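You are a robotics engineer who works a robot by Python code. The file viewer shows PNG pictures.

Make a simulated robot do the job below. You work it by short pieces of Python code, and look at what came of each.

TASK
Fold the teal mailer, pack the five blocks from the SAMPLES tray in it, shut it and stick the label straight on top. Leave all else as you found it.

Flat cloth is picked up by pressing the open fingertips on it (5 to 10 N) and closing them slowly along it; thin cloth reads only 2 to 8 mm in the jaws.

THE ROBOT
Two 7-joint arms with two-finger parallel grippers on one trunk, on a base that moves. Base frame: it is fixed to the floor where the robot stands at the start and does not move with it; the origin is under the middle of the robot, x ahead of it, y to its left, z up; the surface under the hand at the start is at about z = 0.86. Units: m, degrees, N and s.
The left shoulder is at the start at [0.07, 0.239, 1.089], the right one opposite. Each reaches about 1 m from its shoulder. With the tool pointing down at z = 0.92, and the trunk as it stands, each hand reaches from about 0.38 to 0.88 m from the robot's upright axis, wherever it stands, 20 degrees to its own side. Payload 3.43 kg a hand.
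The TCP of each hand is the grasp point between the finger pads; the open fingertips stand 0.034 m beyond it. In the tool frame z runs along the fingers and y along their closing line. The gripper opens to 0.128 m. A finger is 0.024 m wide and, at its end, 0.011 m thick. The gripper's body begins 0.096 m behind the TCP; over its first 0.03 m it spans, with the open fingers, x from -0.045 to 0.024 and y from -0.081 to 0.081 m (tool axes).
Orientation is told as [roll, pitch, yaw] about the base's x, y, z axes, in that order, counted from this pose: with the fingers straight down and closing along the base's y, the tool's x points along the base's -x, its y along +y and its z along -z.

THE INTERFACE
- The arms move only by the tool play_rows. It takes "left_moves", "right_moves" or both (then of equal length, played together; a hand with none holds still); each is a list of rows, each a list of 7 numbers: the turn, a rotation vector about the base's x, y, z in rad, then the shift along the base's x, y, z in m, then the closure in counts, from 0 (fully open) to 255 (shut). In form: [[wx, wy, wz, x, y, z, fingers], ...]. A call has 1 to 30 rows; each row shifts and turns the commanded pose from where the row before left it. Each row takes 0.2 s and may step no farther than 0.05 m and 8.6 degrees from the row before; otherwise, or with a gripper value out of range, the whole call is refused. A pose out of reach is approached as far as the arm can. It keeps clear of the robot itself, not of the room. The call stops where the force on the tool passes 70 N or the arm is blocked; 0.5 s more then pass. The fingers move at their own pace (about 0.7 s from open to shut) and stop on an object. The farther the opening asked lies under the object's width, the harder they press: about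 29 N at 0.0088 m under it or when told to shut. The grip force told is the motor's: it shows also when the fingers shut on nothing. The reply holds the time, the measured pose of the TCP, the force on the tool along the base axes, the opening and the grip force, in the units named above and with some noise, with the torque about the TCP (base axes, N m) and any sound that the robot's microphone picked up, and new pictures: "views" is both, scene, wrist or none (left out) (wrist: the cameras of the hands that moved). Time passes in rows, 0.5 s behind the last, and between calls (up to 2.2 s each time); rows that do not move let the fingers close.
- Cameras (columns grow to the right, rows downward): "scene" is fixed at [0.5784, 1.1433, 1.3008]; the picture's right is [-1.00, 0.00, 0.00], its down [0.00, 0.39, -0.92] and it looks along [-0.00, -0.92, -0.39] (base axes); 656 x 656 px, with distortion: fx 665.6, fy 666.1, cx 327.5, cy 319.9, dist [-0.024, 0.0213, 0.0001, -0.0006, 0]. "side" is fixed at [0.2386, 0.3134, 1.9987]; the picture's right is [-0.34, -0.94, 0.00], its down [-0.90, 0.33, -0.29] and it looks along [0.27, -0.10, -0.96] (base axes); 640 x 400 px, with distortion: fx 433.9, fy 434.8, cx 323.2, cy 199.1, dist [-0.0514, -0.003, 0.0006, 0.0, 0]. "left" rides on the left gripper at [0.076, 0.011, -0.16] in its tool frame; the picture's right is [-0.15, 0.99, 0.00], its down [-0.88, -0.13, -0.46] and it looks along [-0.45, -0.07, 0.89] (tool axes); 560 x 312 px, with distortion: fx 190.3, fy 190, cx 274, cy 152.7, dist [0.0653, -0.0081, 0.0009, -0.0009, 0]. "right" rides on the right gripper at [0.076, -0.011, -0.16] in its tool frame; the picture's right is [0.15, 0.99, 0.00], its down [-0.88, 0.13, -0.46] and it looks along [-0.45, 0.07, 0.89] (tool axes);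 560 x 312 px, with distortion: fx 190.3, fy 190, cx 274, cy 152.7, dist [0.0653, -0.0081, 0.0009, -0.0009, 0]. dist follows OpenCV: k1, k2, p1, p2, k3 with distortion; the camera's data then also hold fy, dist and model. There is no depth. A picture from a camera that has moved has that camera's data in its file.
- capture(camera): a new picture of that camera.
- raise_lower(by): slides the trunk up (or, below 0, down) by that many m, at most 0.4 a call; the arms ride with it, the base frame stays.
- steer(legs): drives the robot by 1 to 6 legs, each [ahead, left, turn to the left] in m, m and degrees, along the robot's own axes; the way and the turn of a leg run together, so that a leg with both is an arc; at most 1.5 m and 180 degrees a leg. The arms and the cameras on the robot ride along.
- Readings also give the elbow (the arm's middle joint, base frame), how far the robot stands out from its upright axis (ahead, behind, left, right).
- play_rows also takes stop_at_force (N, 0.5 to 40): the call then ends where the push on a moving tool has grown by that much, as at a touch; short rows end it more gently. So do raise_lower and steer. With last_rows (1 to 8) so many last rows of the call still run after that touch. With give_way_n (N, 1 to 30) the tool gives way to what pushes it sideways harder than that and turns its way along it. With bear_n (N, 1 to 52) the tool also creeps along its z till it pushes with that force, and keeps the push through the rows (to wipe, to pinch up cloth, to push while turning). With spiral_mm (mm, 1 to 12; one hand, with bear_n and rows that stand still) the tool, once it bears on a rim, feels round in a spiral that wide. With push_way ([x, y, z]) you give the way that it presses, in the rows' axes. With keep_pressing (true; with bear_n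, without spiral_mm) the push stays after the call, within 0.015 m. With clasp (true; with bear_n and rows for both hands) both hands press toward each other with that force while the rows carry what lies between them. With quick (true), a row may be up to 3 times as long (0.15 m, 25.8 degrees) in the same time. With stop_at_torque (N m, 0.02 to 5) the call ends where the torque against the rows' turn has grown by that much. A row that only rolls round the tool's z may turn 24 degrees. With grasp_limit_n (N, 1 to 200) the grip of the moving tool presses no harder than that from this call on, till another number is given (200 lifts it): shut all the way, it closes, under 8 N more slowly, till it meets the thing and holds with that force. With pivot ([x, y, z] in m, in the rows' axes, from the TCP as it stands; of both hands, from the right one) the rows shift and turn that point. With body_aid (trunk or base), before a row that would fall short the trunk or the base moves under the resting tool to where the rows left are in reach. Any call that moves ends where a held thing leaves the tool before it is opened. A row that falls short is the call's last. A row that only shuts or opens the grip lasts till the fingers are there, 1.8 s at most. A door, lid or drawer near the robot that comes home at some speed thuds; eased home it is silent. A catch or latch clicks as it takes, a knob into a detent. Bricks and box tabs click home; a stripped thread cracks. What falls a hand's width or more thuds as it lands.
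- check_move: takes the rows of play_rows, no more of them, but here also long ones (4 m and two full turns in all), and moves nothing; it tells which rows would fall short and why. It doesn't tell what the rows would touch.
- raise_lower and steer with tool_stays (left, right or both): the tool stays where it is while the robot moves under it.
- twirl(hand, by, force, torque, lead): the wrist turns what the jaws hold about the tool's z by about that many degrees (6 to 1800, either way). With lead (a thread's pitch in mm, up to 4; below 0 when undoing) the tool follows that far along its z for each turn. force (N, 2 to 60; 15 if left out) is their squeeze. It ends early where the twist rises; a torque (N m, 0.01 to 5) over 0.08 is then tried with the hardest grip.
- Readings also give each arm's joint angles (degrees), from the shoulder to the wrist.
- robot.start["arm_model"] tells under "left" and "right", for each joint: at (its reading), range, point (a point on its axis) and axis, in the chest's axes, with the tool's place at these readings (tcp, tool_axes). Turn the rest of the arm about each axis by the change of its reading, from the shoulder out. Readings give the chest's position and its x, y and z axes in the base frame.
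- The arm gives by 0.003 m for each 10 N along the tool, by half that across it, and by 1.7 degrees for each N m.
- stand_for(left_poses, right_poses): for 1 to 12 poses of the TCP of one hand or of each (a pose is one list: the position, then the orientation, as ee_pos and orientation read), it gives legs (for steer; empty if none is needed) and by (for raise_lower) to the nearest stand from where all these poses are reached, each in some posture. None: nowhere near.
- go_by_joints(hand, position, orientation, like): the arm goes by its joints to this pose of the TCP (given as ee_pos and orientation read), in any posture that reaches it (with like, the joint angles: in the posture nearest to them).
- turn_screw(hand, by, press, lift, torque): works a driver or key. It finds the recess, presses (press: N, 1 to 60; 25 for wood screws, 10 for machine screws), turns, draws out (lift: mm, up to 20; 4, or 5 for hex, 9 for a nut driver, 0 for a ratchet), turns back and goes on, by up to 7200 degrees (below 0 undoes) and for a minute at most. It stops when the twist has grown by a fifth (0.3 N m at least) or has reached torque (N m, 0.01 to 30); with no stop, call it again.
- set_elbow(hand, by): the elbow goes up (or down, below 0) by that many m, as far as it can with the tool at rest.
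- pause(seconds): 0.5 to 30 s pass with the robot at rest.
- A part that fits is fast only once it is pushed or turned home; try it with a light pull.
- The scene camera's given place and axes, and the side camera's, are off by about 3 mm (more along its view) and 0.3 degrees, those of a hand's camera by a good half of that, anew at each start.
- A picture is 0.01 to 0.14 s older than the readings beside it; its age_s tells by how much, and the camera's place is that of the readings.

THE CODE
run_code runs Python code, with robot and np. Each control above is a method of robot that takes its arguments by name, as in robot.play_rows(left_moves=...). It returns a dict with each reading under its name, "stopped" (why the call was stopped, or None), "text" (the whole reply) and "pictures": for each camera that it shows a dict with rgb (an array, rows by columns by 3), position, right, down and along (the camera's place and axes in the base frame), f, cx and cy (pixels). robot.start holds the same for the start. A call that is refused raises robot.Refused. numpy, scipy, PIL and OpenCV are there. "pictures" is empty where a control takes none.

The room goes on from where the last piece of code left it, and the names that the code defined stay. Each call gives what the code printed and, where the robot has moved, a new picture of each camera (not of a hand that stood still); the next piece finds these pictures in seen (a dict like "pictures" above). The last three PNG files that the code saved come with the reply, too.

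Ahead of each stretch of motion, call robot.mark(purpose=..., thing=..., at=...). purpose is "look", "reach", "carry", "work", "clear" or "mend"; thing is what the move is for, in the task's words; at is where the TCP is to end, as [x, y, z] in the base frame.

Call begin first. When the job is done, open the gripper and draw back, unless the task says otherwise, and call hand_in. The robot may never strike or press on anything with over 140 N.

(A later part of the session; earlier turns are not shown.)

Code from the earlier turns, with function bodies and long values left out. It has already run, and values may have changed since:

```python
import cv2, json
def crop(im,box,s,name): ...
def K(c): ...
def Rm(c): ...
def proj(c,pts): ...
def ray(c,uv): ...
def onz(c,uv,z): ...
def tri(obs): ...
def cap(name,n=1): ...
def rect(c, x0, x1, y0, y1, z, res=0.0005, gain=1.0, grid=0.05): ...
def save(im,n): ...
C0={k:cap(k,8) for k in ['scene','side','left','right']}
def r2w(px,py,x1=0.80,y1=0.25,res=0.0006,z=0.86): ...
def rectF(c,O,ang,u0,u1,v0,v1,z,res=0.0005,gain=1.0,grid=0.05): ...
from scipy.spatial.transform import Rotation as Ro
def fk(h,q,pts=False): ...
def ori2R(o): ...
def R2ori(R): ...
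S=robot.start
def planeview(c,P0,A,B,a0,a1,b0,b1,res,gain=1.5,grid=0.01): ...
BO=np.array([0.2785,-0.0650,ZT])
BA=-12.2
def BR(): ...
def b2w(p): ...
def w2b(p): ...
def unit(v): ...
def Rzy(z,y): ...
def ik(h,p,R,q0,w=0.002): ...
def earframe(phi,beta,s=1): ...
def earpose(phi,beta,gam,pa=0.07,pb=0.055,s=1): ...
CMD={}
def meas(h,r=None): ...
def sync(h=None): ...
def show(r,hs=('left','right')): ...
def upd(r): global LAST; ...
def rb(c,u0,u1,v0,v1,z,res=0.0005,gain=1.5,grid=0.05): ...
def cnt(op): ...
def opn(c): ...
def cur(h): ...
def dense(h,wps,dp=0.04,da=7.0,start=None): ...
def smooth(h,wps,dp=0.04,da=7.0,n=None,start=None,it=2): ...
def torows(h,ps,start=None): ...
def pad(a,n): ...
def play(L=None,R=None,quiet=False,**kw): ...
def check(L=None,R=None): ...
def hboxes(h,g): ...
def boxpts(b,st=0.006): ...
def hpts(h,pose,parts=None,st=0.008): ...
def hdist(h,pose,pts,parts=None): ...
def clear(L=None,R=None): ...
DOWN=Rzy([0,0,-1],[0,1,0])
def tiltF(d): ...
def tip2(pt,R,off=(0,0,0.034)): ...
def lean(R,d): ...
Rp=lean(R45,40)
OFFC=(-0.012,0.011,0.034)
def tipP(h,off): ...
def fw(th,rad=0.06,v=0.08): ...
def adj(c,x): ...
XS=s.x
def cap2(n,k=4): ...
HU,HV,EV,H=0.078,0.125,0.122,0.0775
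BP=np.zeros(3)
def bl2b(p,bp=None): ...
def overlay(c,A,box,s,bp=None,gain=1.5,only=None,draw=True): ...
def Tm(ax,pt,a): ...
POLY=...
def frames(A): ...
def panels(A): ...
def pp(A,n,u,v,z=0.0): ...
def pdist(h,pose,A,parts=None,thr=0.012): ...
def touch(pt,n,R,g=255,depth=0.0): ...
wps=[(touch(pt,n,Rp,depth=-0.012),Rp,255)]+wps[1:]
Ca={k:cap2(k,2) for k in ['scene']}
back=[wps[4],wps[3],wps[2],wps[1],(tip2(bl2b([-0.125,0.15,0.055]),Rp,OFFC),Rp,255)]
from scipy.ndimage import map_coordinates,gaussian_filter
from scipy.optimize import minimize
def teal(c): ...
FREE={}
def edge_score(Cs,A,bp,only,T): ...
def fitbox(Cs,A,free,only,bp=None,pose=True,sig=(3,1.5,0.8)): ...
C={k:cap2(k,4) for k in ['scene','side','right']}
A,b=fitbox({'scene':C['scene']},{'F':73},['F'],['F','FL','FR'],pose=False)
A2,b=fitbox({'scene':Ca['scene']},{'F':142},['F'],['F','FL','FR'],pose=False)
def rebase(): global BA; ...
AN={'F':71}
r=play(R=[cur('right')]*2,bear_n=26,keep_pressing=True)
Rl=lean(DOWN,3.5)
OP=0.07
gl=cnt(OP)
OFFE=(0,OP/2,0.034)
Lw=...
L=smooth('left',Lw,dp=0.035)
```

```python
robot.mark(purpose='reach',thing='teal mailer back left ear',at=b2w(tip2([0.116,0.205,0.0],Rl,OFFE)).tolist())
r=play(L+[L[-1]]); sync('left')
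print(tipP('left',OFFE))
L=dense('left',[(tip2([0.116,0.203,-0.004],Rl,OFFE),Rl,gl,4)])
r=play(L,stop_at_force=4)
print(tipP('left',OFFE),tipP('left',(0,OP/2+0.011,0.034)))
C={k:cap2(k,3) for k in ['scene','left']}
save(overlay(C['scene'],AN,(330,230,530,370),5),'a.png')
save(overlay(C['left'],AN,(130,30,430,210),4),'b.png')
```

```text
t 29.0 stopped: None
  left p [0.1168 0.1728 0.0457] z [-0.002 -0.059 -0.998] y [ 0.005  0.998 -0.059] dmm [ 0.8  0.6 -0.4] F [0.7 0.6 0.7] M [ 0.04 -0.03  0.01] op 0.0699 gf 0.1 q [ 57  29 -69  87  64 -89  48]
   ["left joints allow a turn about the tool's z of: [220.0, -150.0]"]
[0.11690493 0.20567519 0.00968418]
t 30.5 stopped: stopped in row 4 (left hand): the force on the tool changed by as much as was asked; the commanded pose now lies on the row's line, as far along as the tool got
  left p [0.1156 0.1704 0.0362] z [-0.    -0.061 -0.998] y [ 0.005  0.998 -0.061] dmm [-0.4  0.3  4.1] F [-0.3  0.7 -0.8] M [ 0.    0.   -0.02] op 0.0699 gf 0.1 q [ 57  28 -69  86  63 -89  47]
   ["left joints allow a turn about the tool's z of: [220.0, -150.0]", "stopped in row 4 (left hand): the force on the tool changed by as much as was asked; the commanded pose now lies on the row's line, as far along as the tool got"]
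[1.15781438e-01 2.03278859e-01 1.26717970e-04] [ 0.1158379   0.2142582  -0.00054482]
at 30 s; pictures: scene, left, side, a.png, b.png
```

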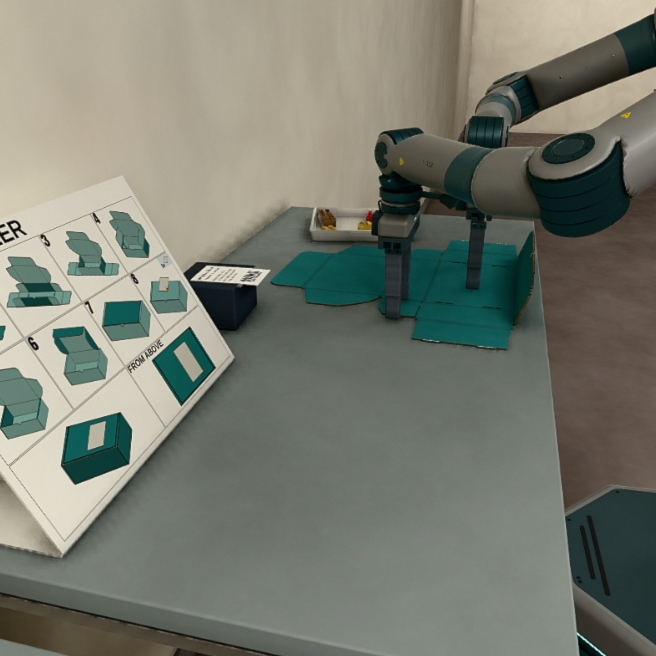

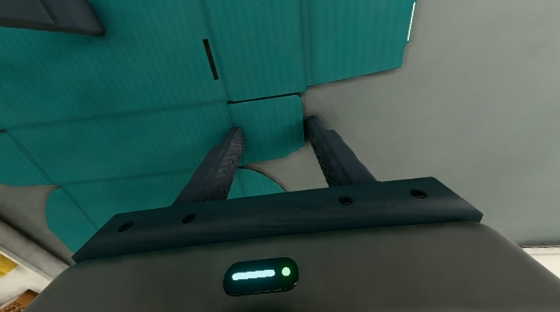

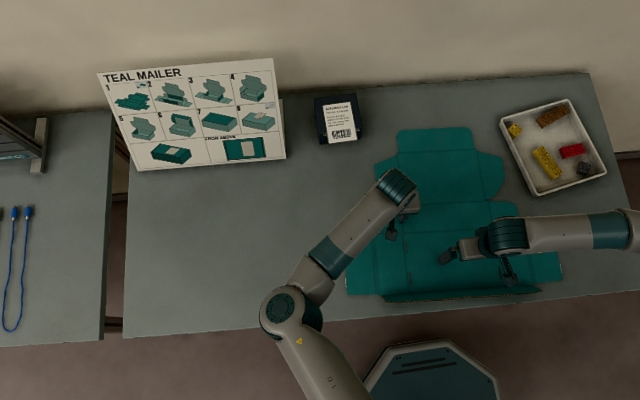

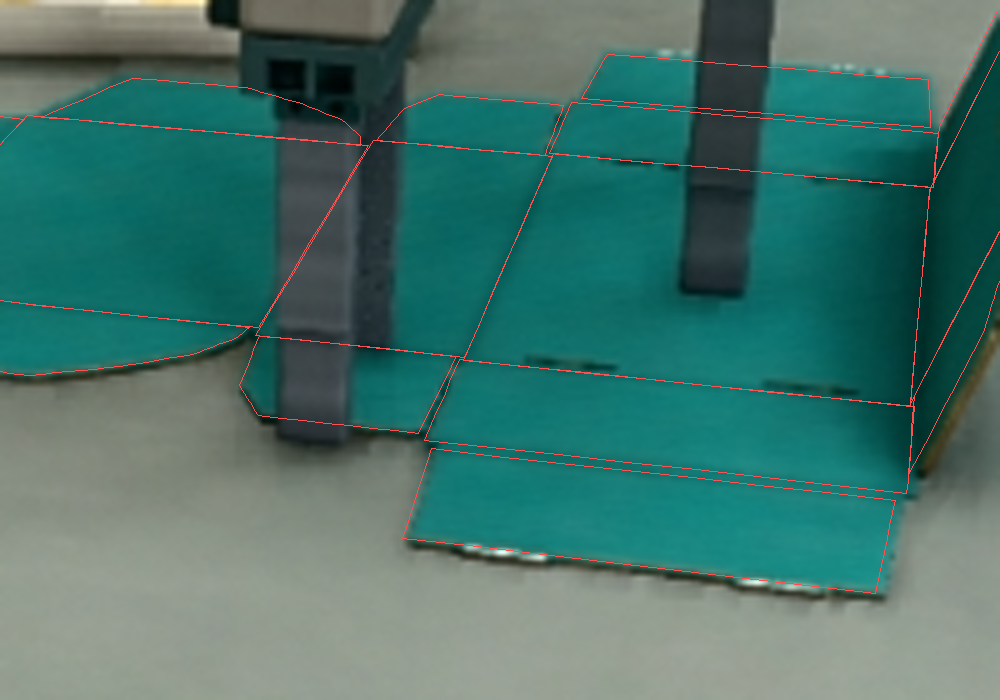

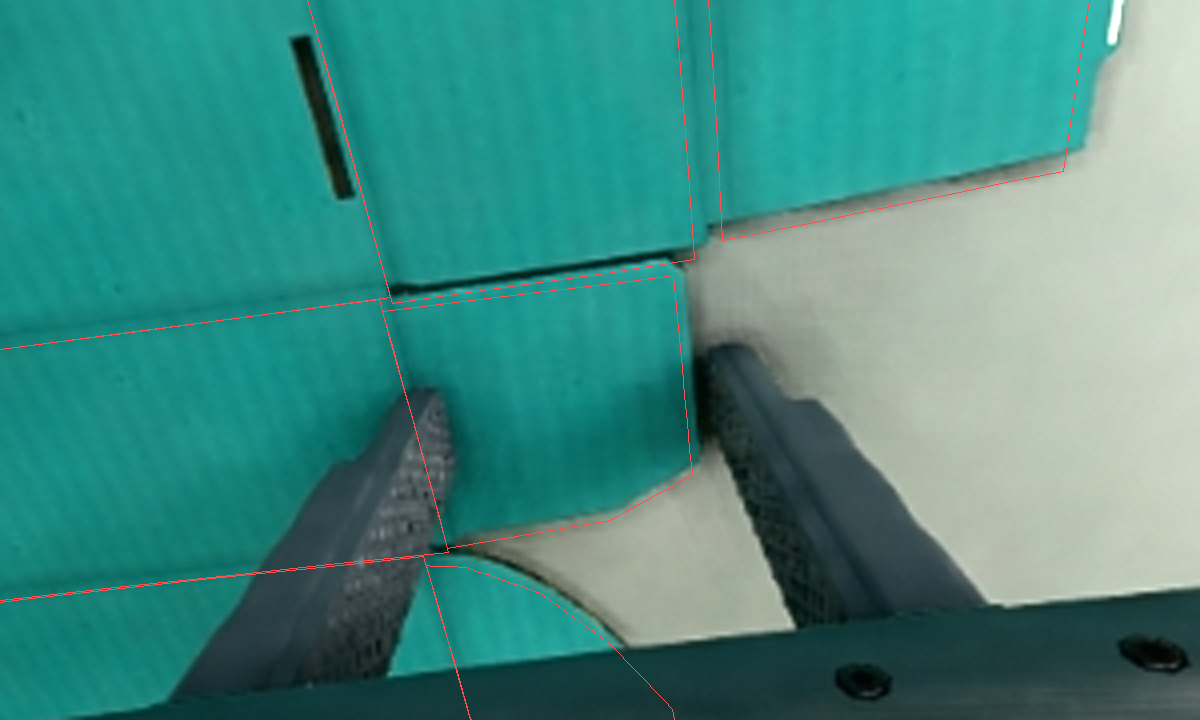

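```python
def zoom(c,ctr,r=20,s=12,pts=None,gain=2.0):
    x0,y0=int(ctr[0])-r,int(ctr[1])-r
    im=np.clip(cv2.resize(c.get('fl',c['rgb']).astype(np.float32)[y0:y0+2*r,x0:x0+2*r],None,fx=s,fy=s,interpolation=cv2.INTER_CUBIC)*gain,0,255).astype(np.uint8)
    for k in range(0,2*r):
        if (x0+k)%10==0: cv2.putText(im,str(x0+k),(int((k+.5)*s)-12,12),0,0.4,(255,255,0),1); 
        if (y0+k)%10==0: cv2.putText(im,str(y0+k),(2,int((k+.5)*s)+4),0,0.4,(255,255,0),1)
        for j in range(2*r):
            if (x0+k)%5==0 and (y0+j)%5==0: cv2.circle(im,(int((k+.5)*s),int((j+.5)*s)),1,(255,255,0),-1)
    if pts is not None:
        for p in pts: cv2.drawMarker(im,tuple(int(v) for v in (p-[x0,y0]+.5)*s),(255,60,60),cv2.MARKER_CROSS,9,1)
    return im
def fcorn(op,sg): return np.array([[.012,sg*op/2,.034],[-.012,sg*op/2,.034],[.012,sg*(op/2+.011),.034]])
ims=[]
for h in ('left','right'):
    R=ori2R(S[h+'_orientation']); p=np.array(S[h+'_ee_pos']); row=[]
    for sg in (-1,1):
        uv=proj(C0[h],fcorn(0.128,sg)@R.T+p); row.append(zoom(C0[h],uv.mean(0),pts=uv)); print(h,uv.round(1).tolist())
    ims.append(np.hstack(row))
save(np.vstack(ims),'a.png')
CL2=C['left']; PL2=meas('left')
save(rb(CL2,0.0,0.22,-0.14,0.31,0.003,0.00035,1.6,0.02),'b.png')
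```

```text
left [[213.3, 133.0], [219.5, 152.6], [203.2, 134.4]]
left [[333.2, 116.0], [333.2, 137.3], [344.1, 114.4]]
right [[213.9, 115.4], [213.9, 137.0], [202.7, 113.8]]
right [[335.0, 132.6], [328.8, 152.4], [345.1, 134.0]]
at 30 s; pictures: a.png, b.png
```

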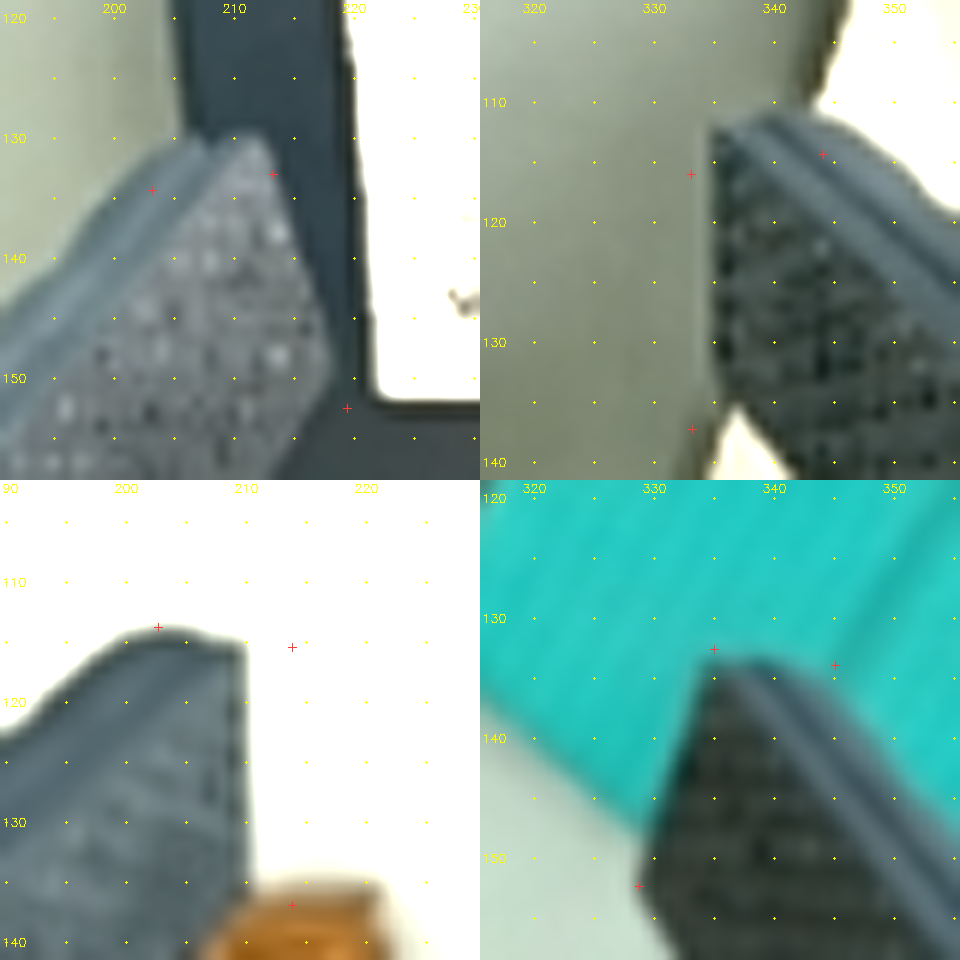

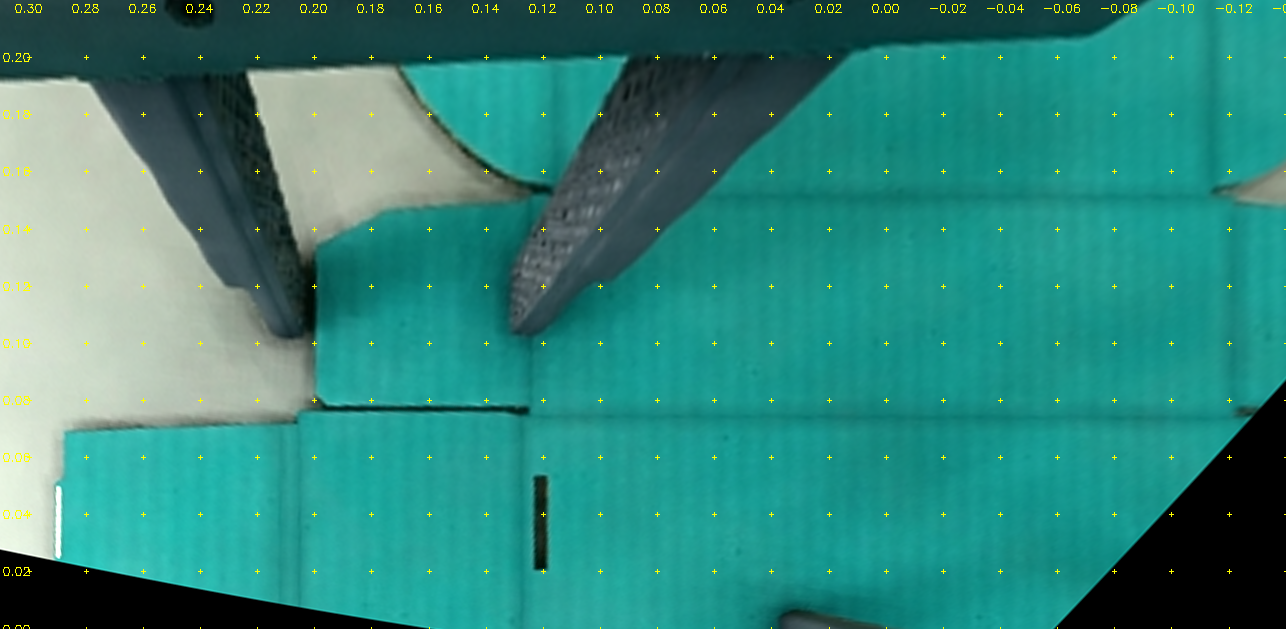

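```python
dV=BR()@np.array([0,0.002,0]); BO[:]+=dV
WOFF={'left':np.array([-0.0033,0,0]),'right':np.array([0,0.0026,0])}
WAX={}
for h in WOFF:
    R=ori2R(S[h+'_orientation']); WAX[h]=Rm(C0[h])@R   # camera axes in tool frame
def fix(n,c):
    c=dict(c)
    if n in WOFF:
        R=Rm(c).T@WAX[n]; c['position']=c['position']+R@WOFF[n]
    else:
        if n=='scene': c=adj(c,XS)
        c['position']=c['position']+dV
    return c
def cap2(n,k=4): return fix(n,cap(n,k))
p,R,g=cur('left'); print(tipP('left',OFFE))
robot.mark(purpose='work',thing='teal mailer back left ear',at=b2w(p+[0,-0.007,0]).tolist())
r=play(dense('left',[(p+[0,-0.012,-0.0002],R,g,8)]),stop_at_force=3)
print(tipP('left',OFFE)); show(r,['right'])
```

```text
[1.15781438e-01 2.01278859e-01 1.26717970e-04]
t 32.2 stopped: stopped in row 6 (left hand): the force on the tool changed by as much as was asked; the commanded pose now lies on the row's line, as far along as the tool got
  left p [0.1162 0.1638 0.0381] z [-0.    -0.061 -0.998] y [ 0.005  0.998 -0.061] dmm [0.6 7.4 2.1] F [0.  1.3 1.2] M [0.05 0.01 0.03] op 0.0702 gf 1.0 q [ 57  28 -69  86  63 -89  48]
   ["left joints allow a turn about the tool's z of: [220.0, -150.0]", "stopped in row 6 (left hand): the force on the tool changed by as much as was asked; the commanded pose now lies on the row's line, as far along as the tool got"]
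[0.11641717 0.19666954 0.00202672]
t 32.2 stopped: stopped in row 6 (left hand): the force on the tool changed by as much as was asked; the commanded pose now lies on the row's line, as far along as the tool got
  right p [ 0.0027 -0.0391  0.0369] z [ 0.007  0.    -1.   ] y [-0.065  0.998  0.   ] dmm [0. 0. 0.] F [ 1.2 -3.1 27. ] M [-0.1   0.06 -0.21] op 0.1278 gf 0.0 q [  65   23  -92  106 -116   86  -95]
   ["left joints allow a turn about the tool's z of: [220.0, -150.0]", "stopped in row 6 (left hand): the force on the tool changed by as much as was asked; the commanded pose now lies on the row's line, as far along as the tool got"]
at 32 s; pictures: scene, left, side
```

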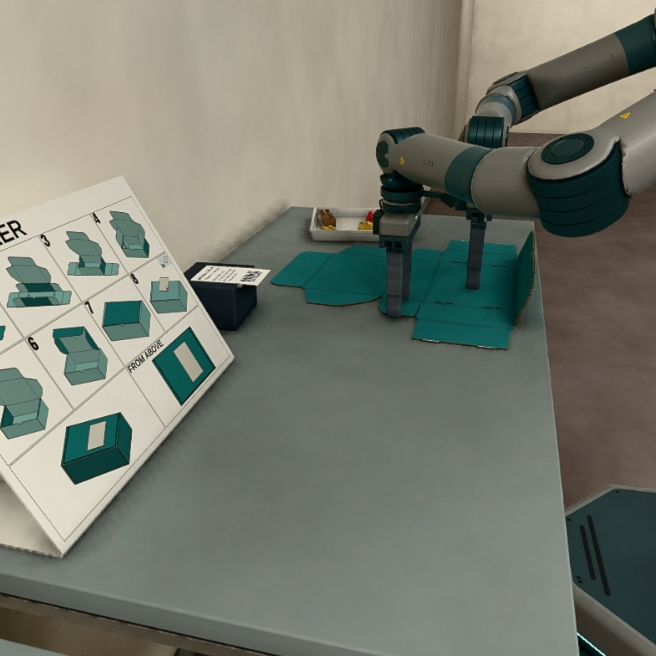

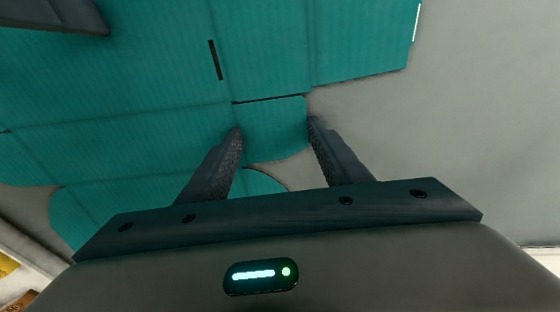

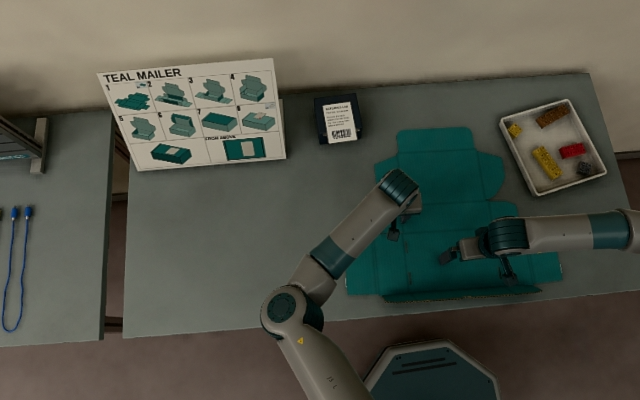

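```python
p,R,g=cur('left')
L=[(p+[0,0.0012,-0.001],R,g),(p+[0,0.0012,-0.0026],R,g),(p+[0,0.0012,-0.0026],R,g),(p+[0,-0.0005,-0.0026],R,g),(p+[0,-0.002,-0.0026],R,g)]
r=play(L+[L[-1]]*2); show(r,['right'])
def mtip(h,off): p,R=meas(h); return w2b(p+R@np.array(off))
print(mtip('left',OFFE))
c=cap2('left',3); save(overlay(c,AN,(230,70,370,180),8),'a.png')
```

```text
t 33.7 stopped: None
  left p [0.1162 0.1625 0.0362] z [-0.    -0.052 -0.999] y [ 0.005  0.999 -0.052] dmm [-0.   0.7  0.7] F [-0.5  1.9  4.8] M [ 0.34  0.04 -0.02] op 0.0703 gf 1.1 q [ 57  28 -69  86  62 -89  48]
   ["left joints allow a turn about the tool's z of: [220.0, -150.0]"]
t 33.7 stopped: None
  right p [ 0.0027 -0.0391  0.0369] z [ 0.007  0.    -1.   ] y [-0.065  0.998  0.   ] dmm [0. 0. 0.] F [ 0.9 -3.2 26.4] M [-0.09  0.08 -0.22] op 0.1278 gf 0.0 q [  65   23  -92  106 -116   86  -95]
   ["left joints allow a turn about the tool's z of: [220.0, -150.0]"]
[0.11637619 0.19571888 0.00041484]
at 34 s; pictures: scene, side, a.png
```

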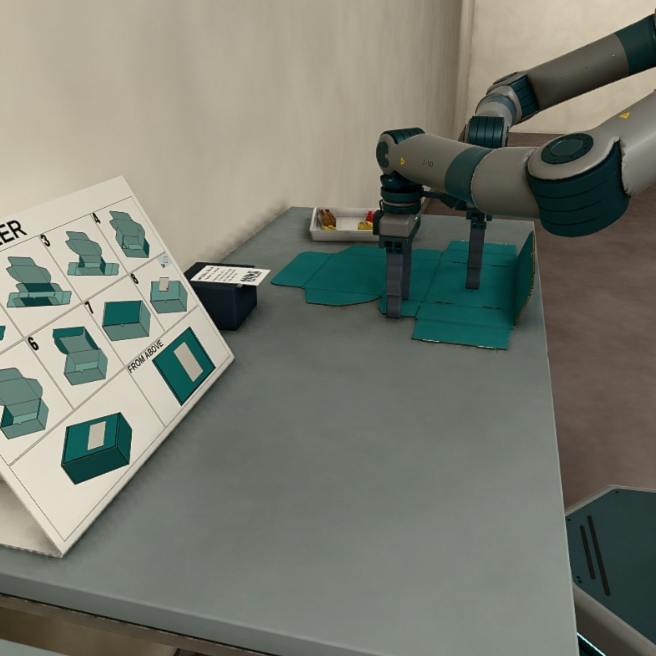

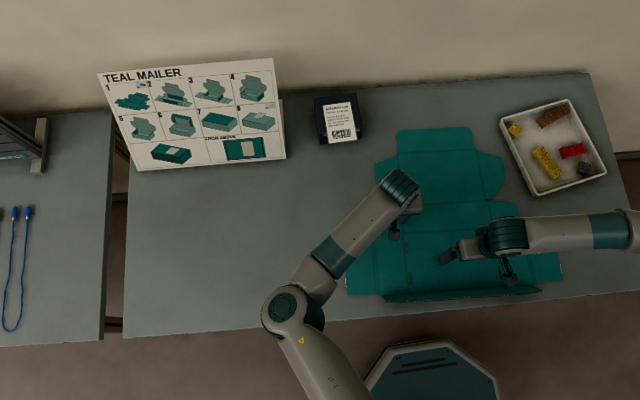

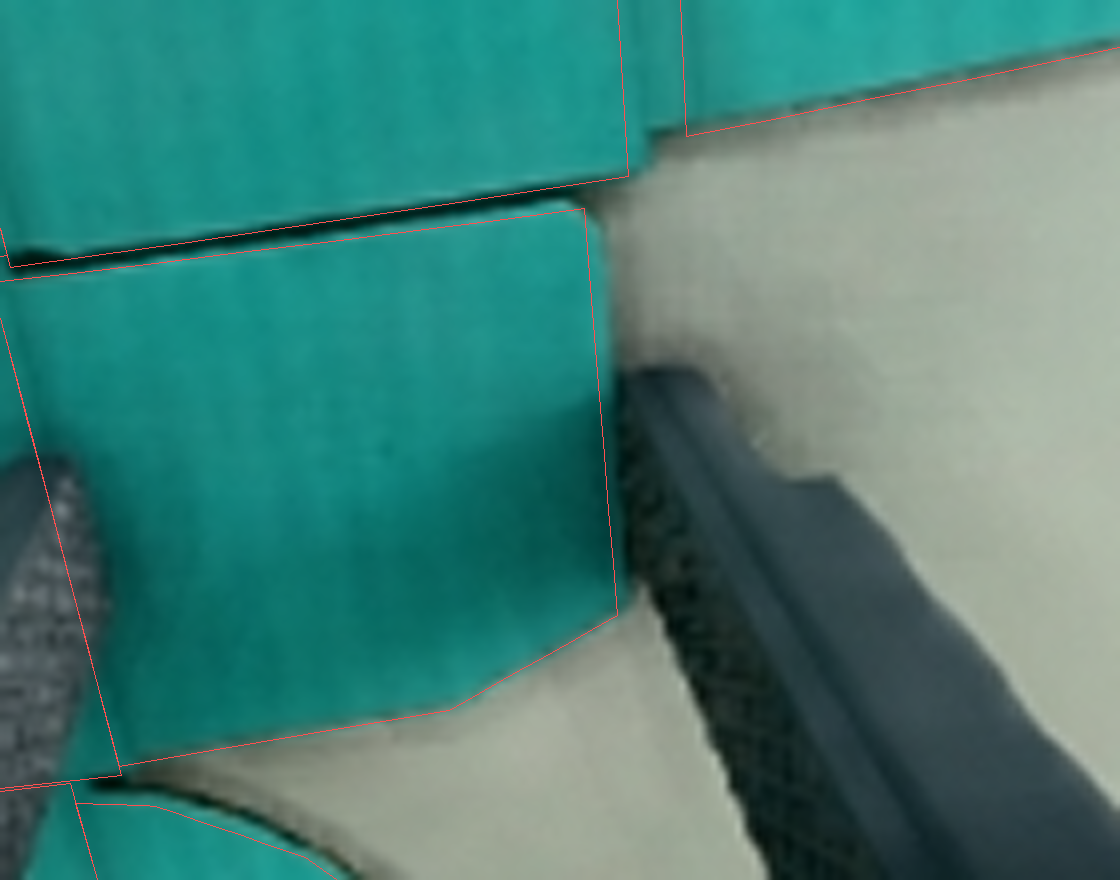

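```python
p,R,g=cur('left'); E=p+R@np.array(OFFE); print(E)
Hc=np.array([E[0],0.1965-0.0748,0.002])
L=[(p+[0,-0.001,0.0004],R,g)]
for be in [0,2,5,9,14,20,26,32,39,46,53,60,67,74,80,85]:
    rr=0.0748-(0.0027+0.001*min(be/30,1)); t=np.radians(be)
    L.append((tip2(Hc+rr*np.array([0,np.cos(t),np.sin(t)]),R,OFFE),R,g))
clear(L); check(L)
robot.mark(purpose='work',thing='teal mailer back left ear',at=b2w(L[-1][0]).tolist())
r=play(L); show(r,['right']); print(mtip('left',OFFE))
C={k:cap2(k,2) for k in ['scene','left']}
save(overlay(C['scene'],{**AN,'BL':85},(330,200,530,370),5,draw=False),'a.png')
save(overlay(C['left'],{**AN,'BL':85},(130,30,430,210),4),'b.png')
```

```text
[ 0.11641717  0.19466954 -0.00057328]
hand-hand (0.0525, 'body') row 12 lowest body {'left': np.float64(0.127), 'right': np.float64(0.133)}
check(17): every row is in reach
t 37.6 stopped: None
  left p [0.1161 0.096  0.1108] z [ 0.003 -0.051 -0.999] y [ 0.002  0.999 -0.051] dmm [-0.1  0.9  1.9] F [-0.9  0.9  6.6] M [0.27 0.04 0.03] op 0.0703 gf 0.0 q [ 62  22 -68  90  65 -97  56]
   ["left joints allow a turn about the tool's z of: [230.0, -130.0]"]
t 37.6 stopped: None
  right p [ 0.0027 -0.0391  0.0369] z [ 0.007  0.    -1.   ] y [-0.065  0.998  0.   ] dmm [0. 0. 0.] F [ 0.8 -2.3 26.4] M [-0.09  0.05 -0.22] op 0.1278 gf 0.2 q [  65   23  -92  106 -116   86  -95]
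   ["left joints allow a turn about the tool's z of: [230.0, -130.0]"]
[0.11629405 0.12921248 0.07507301]
at 38 s; pictures: scene, left, side, a.png, b.png
```

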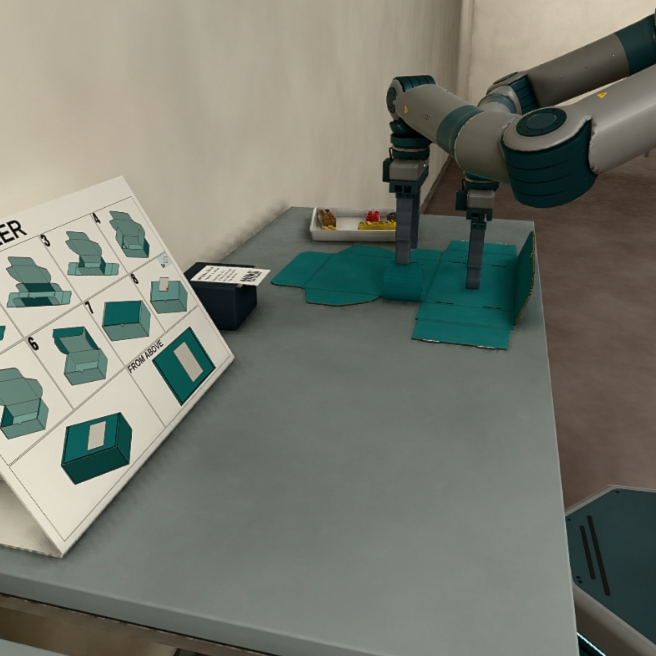

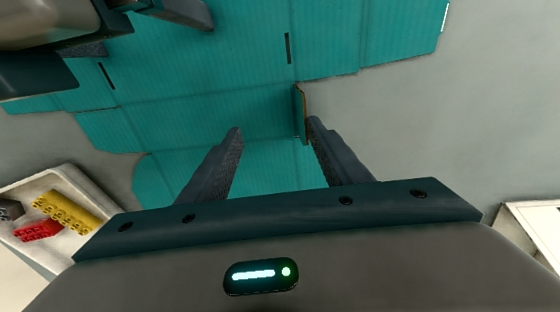

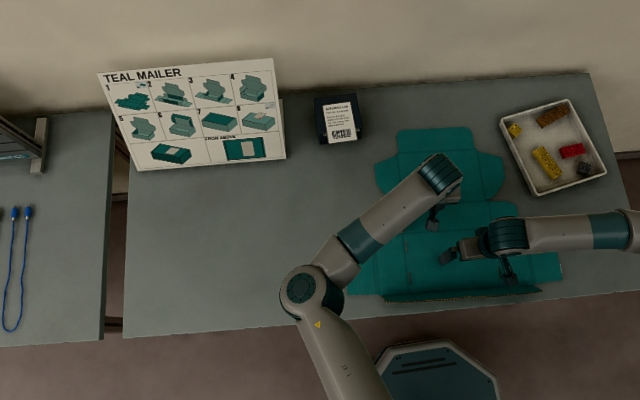

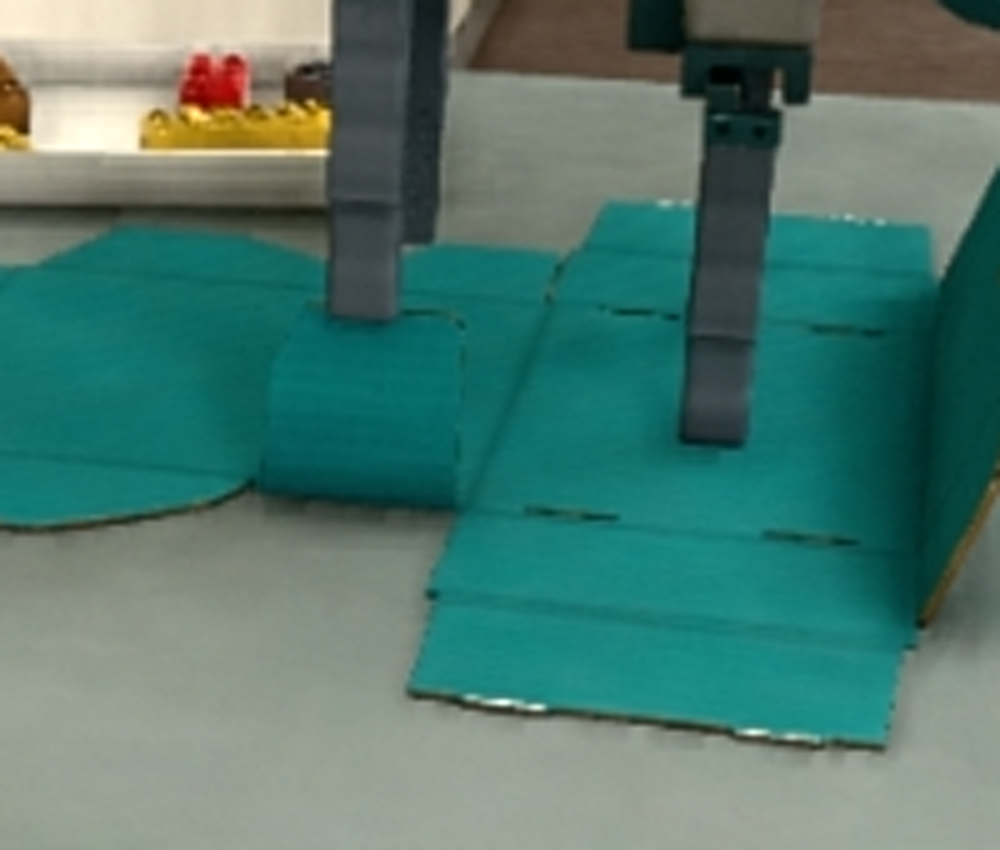

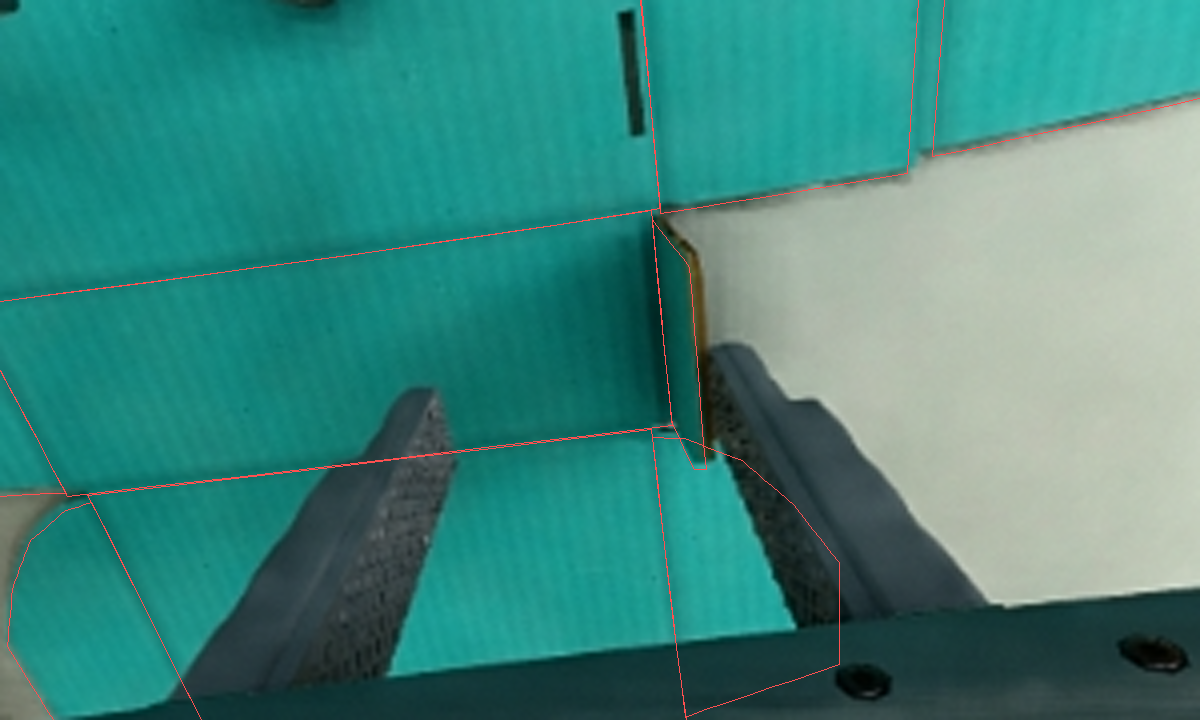

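```python
HZ=0.002
def epose(phi,beta,gam,ta=0.044,tb=0.034,g=255,dn=0.0,nm='BL',lift=0.0):
    """tip centre at (ta,tb) on the ear"""
    s=1 if nm[1]=='L' else -1; d=1 if nm[0]=='B' else -1
    M=frames({nm[0]:phi,nm:beta})[nm]; Rz=Ro.from_euler('z',BP[2],degrees=True).as_matrix()
    a=Rz@M[:3,1]*s; b=Rz@M[:3,0]*d; n=Rz@M[:3,2]; gm=np.radians(gam)
    R=Rzy(-(np.cos(gm)*a+np.sin(gm)*b),-n*s)
    t=bl2b((M@np.array([d*(HU+tb),s*(EV+ta),0.0015+dn,1]))[:3])+[0,0,lift]
    return (t-0.034*R[:,2],R,g)
seq=[(0,48),(20,44),(40,34),(60,22),(80,8),(95,0),(115,0),(135,0),(110,0),(90,0),(88,45),(90,90)]
for gam in (35,45):
    print('gam',gam)
    W=[epose(ph,be,gam) for ph,be in seq]
    for (ph,be),w in zip(seq,W):
        print(ph,be,w[0].round(3),'low',hpts('left',w,['body','wrist','cam'],0.03)[:,2].min().round(3),pdist('left',w,{**AN,'B':ph,'BL':be},thr=0.015))
    check([epose(0,48,gam,0.095,0.05)]+W)
```

```text
gam 35
0 48 [0.132 0.17  0.055] low 0.04 {'BL': (-0.0015, 'tip-')}
20 44 [0.111 0.174 0.067] low 0.078 {'BL': (-0.0015, 'tip-')}
40 34 [0.093 0.182 0.067] low 0.078 {'BL': (-0.0015, 'tip-')}
60 22 [0.082 0.189 0.062] low 0.072 {'BL': (-0.0015, 'tip-')}
80 8 [0.078 0.193 0.056] low 0.063 {'BL': (-0.0015, 'tip-')}
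95 0 [0.074 0.194 0.055] low 0.062 {'BL': (-0.0015, 'tip-')}
115 0 [0.056 0.194 0.051] low 0.049 {'BL': (-0.0015, 'tip-')}
135 0 [0.041 0.194 0.04 ] low 0.008 {'BL': (-0.0015, 'tip-'), 'SL': (0.0091, 'tip-'), 'IL': (0.0055, 'body')}
110 0 [0.06  0.194 0.052] low 0.057 {'BL': (-0.0015, 'tip-')}
90 0 [0.079 0.194 0.056] low 0.063 {'BL': (-0.0015, 'tip-')}
88 45 [0.029 0.173 0.057] low 0.069 {'BL': (-0.0015, 'tip-')}
90 90 [0.006 0.123 0.056] low 0.063 {'BL': (-0.0015, 'tip-')}
check(13): left hand would fall short: row 1, 2 (row 1: the arm is stretched; short by 0.01 m and 5.0 degrees; another posture of the arm reaches the last pose; with body_aid the robot looks for a place from which the rows are in reach)
gam 45
0 48 [0.136 0.168 0.052] low 0.025 {'BL': (-0.0015, 'tip-')}
20 44 [0.116 0.171 0.066] low 0.069 {'BL': (-0.0015, 'tip-')}
40 34 [0.098 0.179 0.068] low 0.086 {'BL': (-0.0015, 'tip-')}
60 22 [0.085 0.185 0.065] low 0.087 {'BL': (-0.0015, 'tip-')}
80 8 [0.079 0.189 0.061] low 0.098 {'BL': (-0.0015, 'tip-')}
95 0 [0.073 0.19  0.06 ] low 0.098 {'BL': (-0.0015, 'tip-')}
115 0 [0.054 0.19  0.055] low 0.067 {'BL': (-0.0015, 'tip-')}
135 0 [0.037 0.19  0.043] low 0.022 {'BL': (-0.0015, 'tip-'), 'SL': (0.0098, 'tip-')}
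110 0 [0.059 0.19  0.057] low 0.077 {'BL': (-0.0015, 'tip-')}
90 0 [0.079 0.19  0.06 ] low 0.099 {'BL': (-0.0015, 'tip-')}
88 45 [0.032 0.17  0.062] low 0.104 {'BL': (-0.0015, 'tip-')}
90 90 [0.01  0.123 0.06 ] low 0.099 {'BL': (-0.0015, 'tip-')}
check(13): left hand would fall short: row 1, 2, 3 (row 1: the arm is stretched; short by 0.027 m and 13.0 degrees; another posture of the arm reaches the last pose; with body_aid the robot looks for a place from which the rows are in reach)
at 38 s; pictures: scene, side
```

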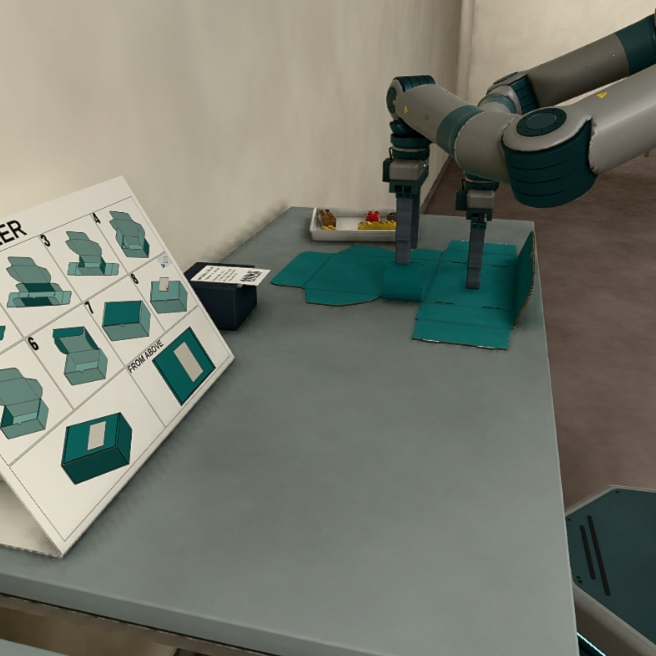

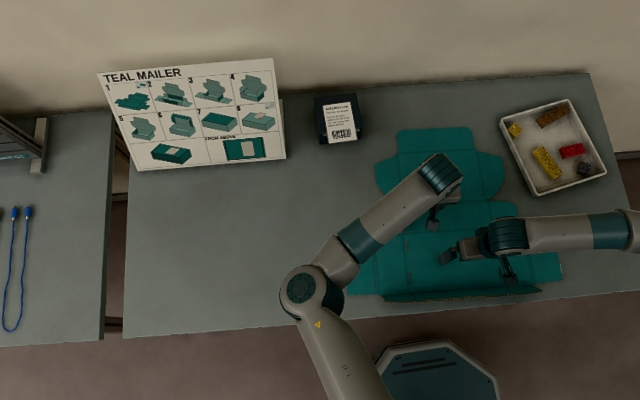

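```python
for gam in (28,32,45):
    for ph,be in ((135,0),(135,-10),(142,-10),(148,-12)):
        w=epose(ph,be,gam,0.044,0.04,g=cnt(0.003))
        print(gam,ph,be,'low',hpts('left',w,['body','wrist','cam'],0.03)[:,2].min().round(3),pdist('left',w,{**AN,'B':ph,'BL':be},thr=0.015))
for gam,b0 in ((28,55),(32,55),(30,50),(32,62)):
    print(gam,b0); check([epose(0,b0,gam,0.088,0.05),epose(0,b0,gam,0.044,0.04)]+[epose(ph,be,gam,0.044,0.04) for ph,be in [(20,44),(40,34),(60,22),(80,8),(95,0),(115,0),(142,-10),(110,0),(75,0)]])
```

```text
28 135 0 low 0.002 {'BL': (0.0, 'tip-'), 'SL': (0.0115, 'tip-'), 'IL': (0.005, 'body')}
28 135 -10 low 0.023 {'BL': (0.0, 'tip-')}
28 142 -10 low 0.012 {'BL': (0.0, 'tip-'), 'SL': (0.0149, 'tip-')}
28 148 -12 low 0.008 {'BL': (0.0, 'tip-'), 'SL': (0.0136, 'tip-')}
32 135 0 low 0.008 {'BL': (0.0, 'tip-'), 'SL': (0.012, 'tip-'), 'IL': (0.0065, 'body')}
32 135 -10 low 0.029 {'BL': (0.0, 'tip-')}
32 142 -10 low 0.017 {'BL': (0.0, 'tip-')}
32 148 -12 low 0.012 {'BL': (0.0, 'tip-'), 'SL': (0.0139, 'tip-')}
45 135 0 low 0.026 {'BL': (0.0, 'tip-'), 'SL': (0.0129, 'tip-')}
45 135 -10 low 0.046 {'BL': (0.0, 'tip-')}
45 142 -10 low 0.031 {'BL': (0.0, 'tip-')}
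45 148 -12 low 0.023 {'BL': (0.0, 'tip-')}
28 55
check(11): every row is in reach
32 55
check(11): every row is in reach
30 50
check(11): every row is in reach
32 62
check(11): every row is in reach
at 38 s; pictures: scene, side
```

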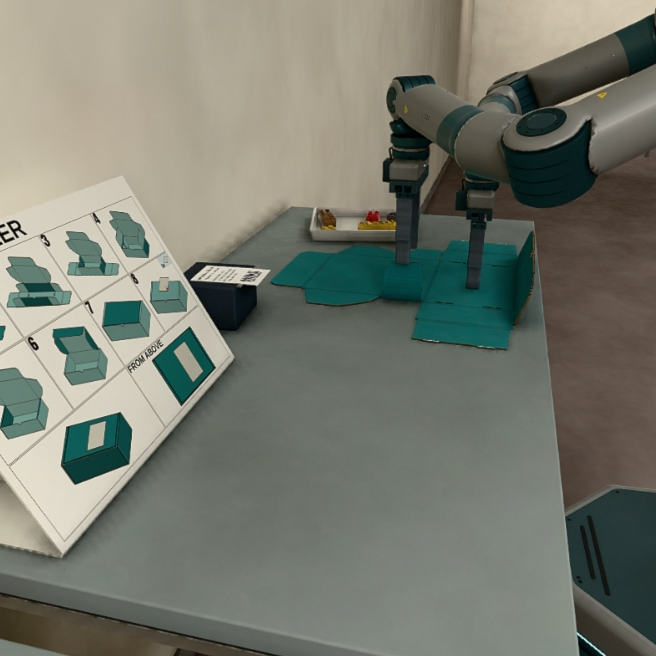

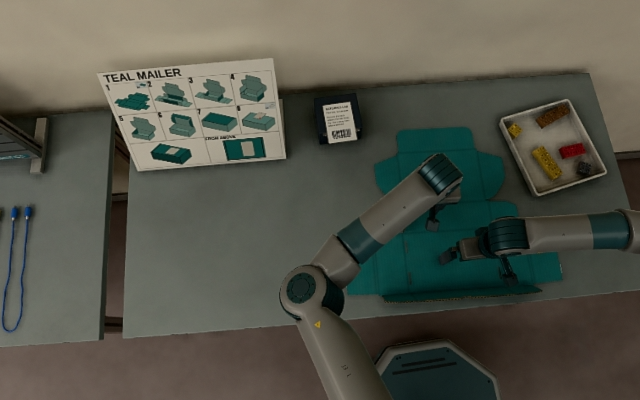

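```python
GAM=32
p,R,g=cur('left'); L=[]
for be,dl in [(78,0.003),(70,0.002),(62,0.001),(55,-0.003)]:
    rr=0.0748-dl; t=np.radians(be); L.append((tip2(Hc+rr*np.array([0,np.cos(t),np.sin(t)]),R,OFFE),R,g))
g5=cnt(0.056)
pre=epose(0,54,GAM,0.090,0.056,g=g5,dn=-0.008)
mid=(0.5*(L[-1][0]+pre[0])+[0,0.005,0.008],Ro.from_rotvec(0.5*Ro.from_matrix(pre[1]@R.T).as_rotvec()).as_matrix()@R,g5)
L+=smooth('left',[mid,pre],start=L[-1],dp=0.02,it=1)
for w in L[4:]: print(w[0].round(3),pdist('left',w,{**AN,'BL':42}),hpts('left',w,None,0.03)[:,2].min().round(3))
clear(L); check(L)
robot.mark(purpose='reach',thing='teal mailer back left ear',at=b2w(L[-1][0]).tolist())
r=play(L+[L[-1]])
C={k:cap2(k,3) for k in ['scene','left','side']}
save(overlay(C['scene'],{**AN,'BL':38},(330,200,530,370),5),'a.png')
save(overlay(C['left'],{**AN,'BL':38},(130,30,430,210),4),'b.png')
```

```text
[0.121 0.144 0.103] {'BL': (0.0094, 'tip+')} 0.062
[0.126 0.155 0.104] {'BL': (0.0088, 'tip+')} 0.06
[0.132 0.166 0.105] {'BL': (0.0097, 'tip+')} 0.059
[0.137 0.175 0.104] {'BL': (0.0107, 'tip+')} 0.056
[0.142 0.183 0.1  ] {} 0.05
[0.147 0.191 0.097] {} 0.046
[0.152 0.199 0.093] {} 0.042
hand-hand (0.0534, 'body') row 2 lowest body {'left': np.float64(0.092), 'right': np.float64(0.133)}
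check(11): every row is in reach
t 40.8 stopped: None
  left p [0.1542 0.1995 0.0919] z [-0.516 -0.492 -0.701] y [ 0.     0.819 -0.574] dmm [ 2.2  0.7 -1.2] F [ 0.2  0.3 -0.9] M [-0.01  0.03  0.  ] op 0.056 gf 0.0 q [  70    9  -60   14   90 -110  -10]
   ["left joints allow a turn about the tool's z of: [160.0, -180.0]"]
at 41 s; pictures: scene, left, side, a.png, b.png
```

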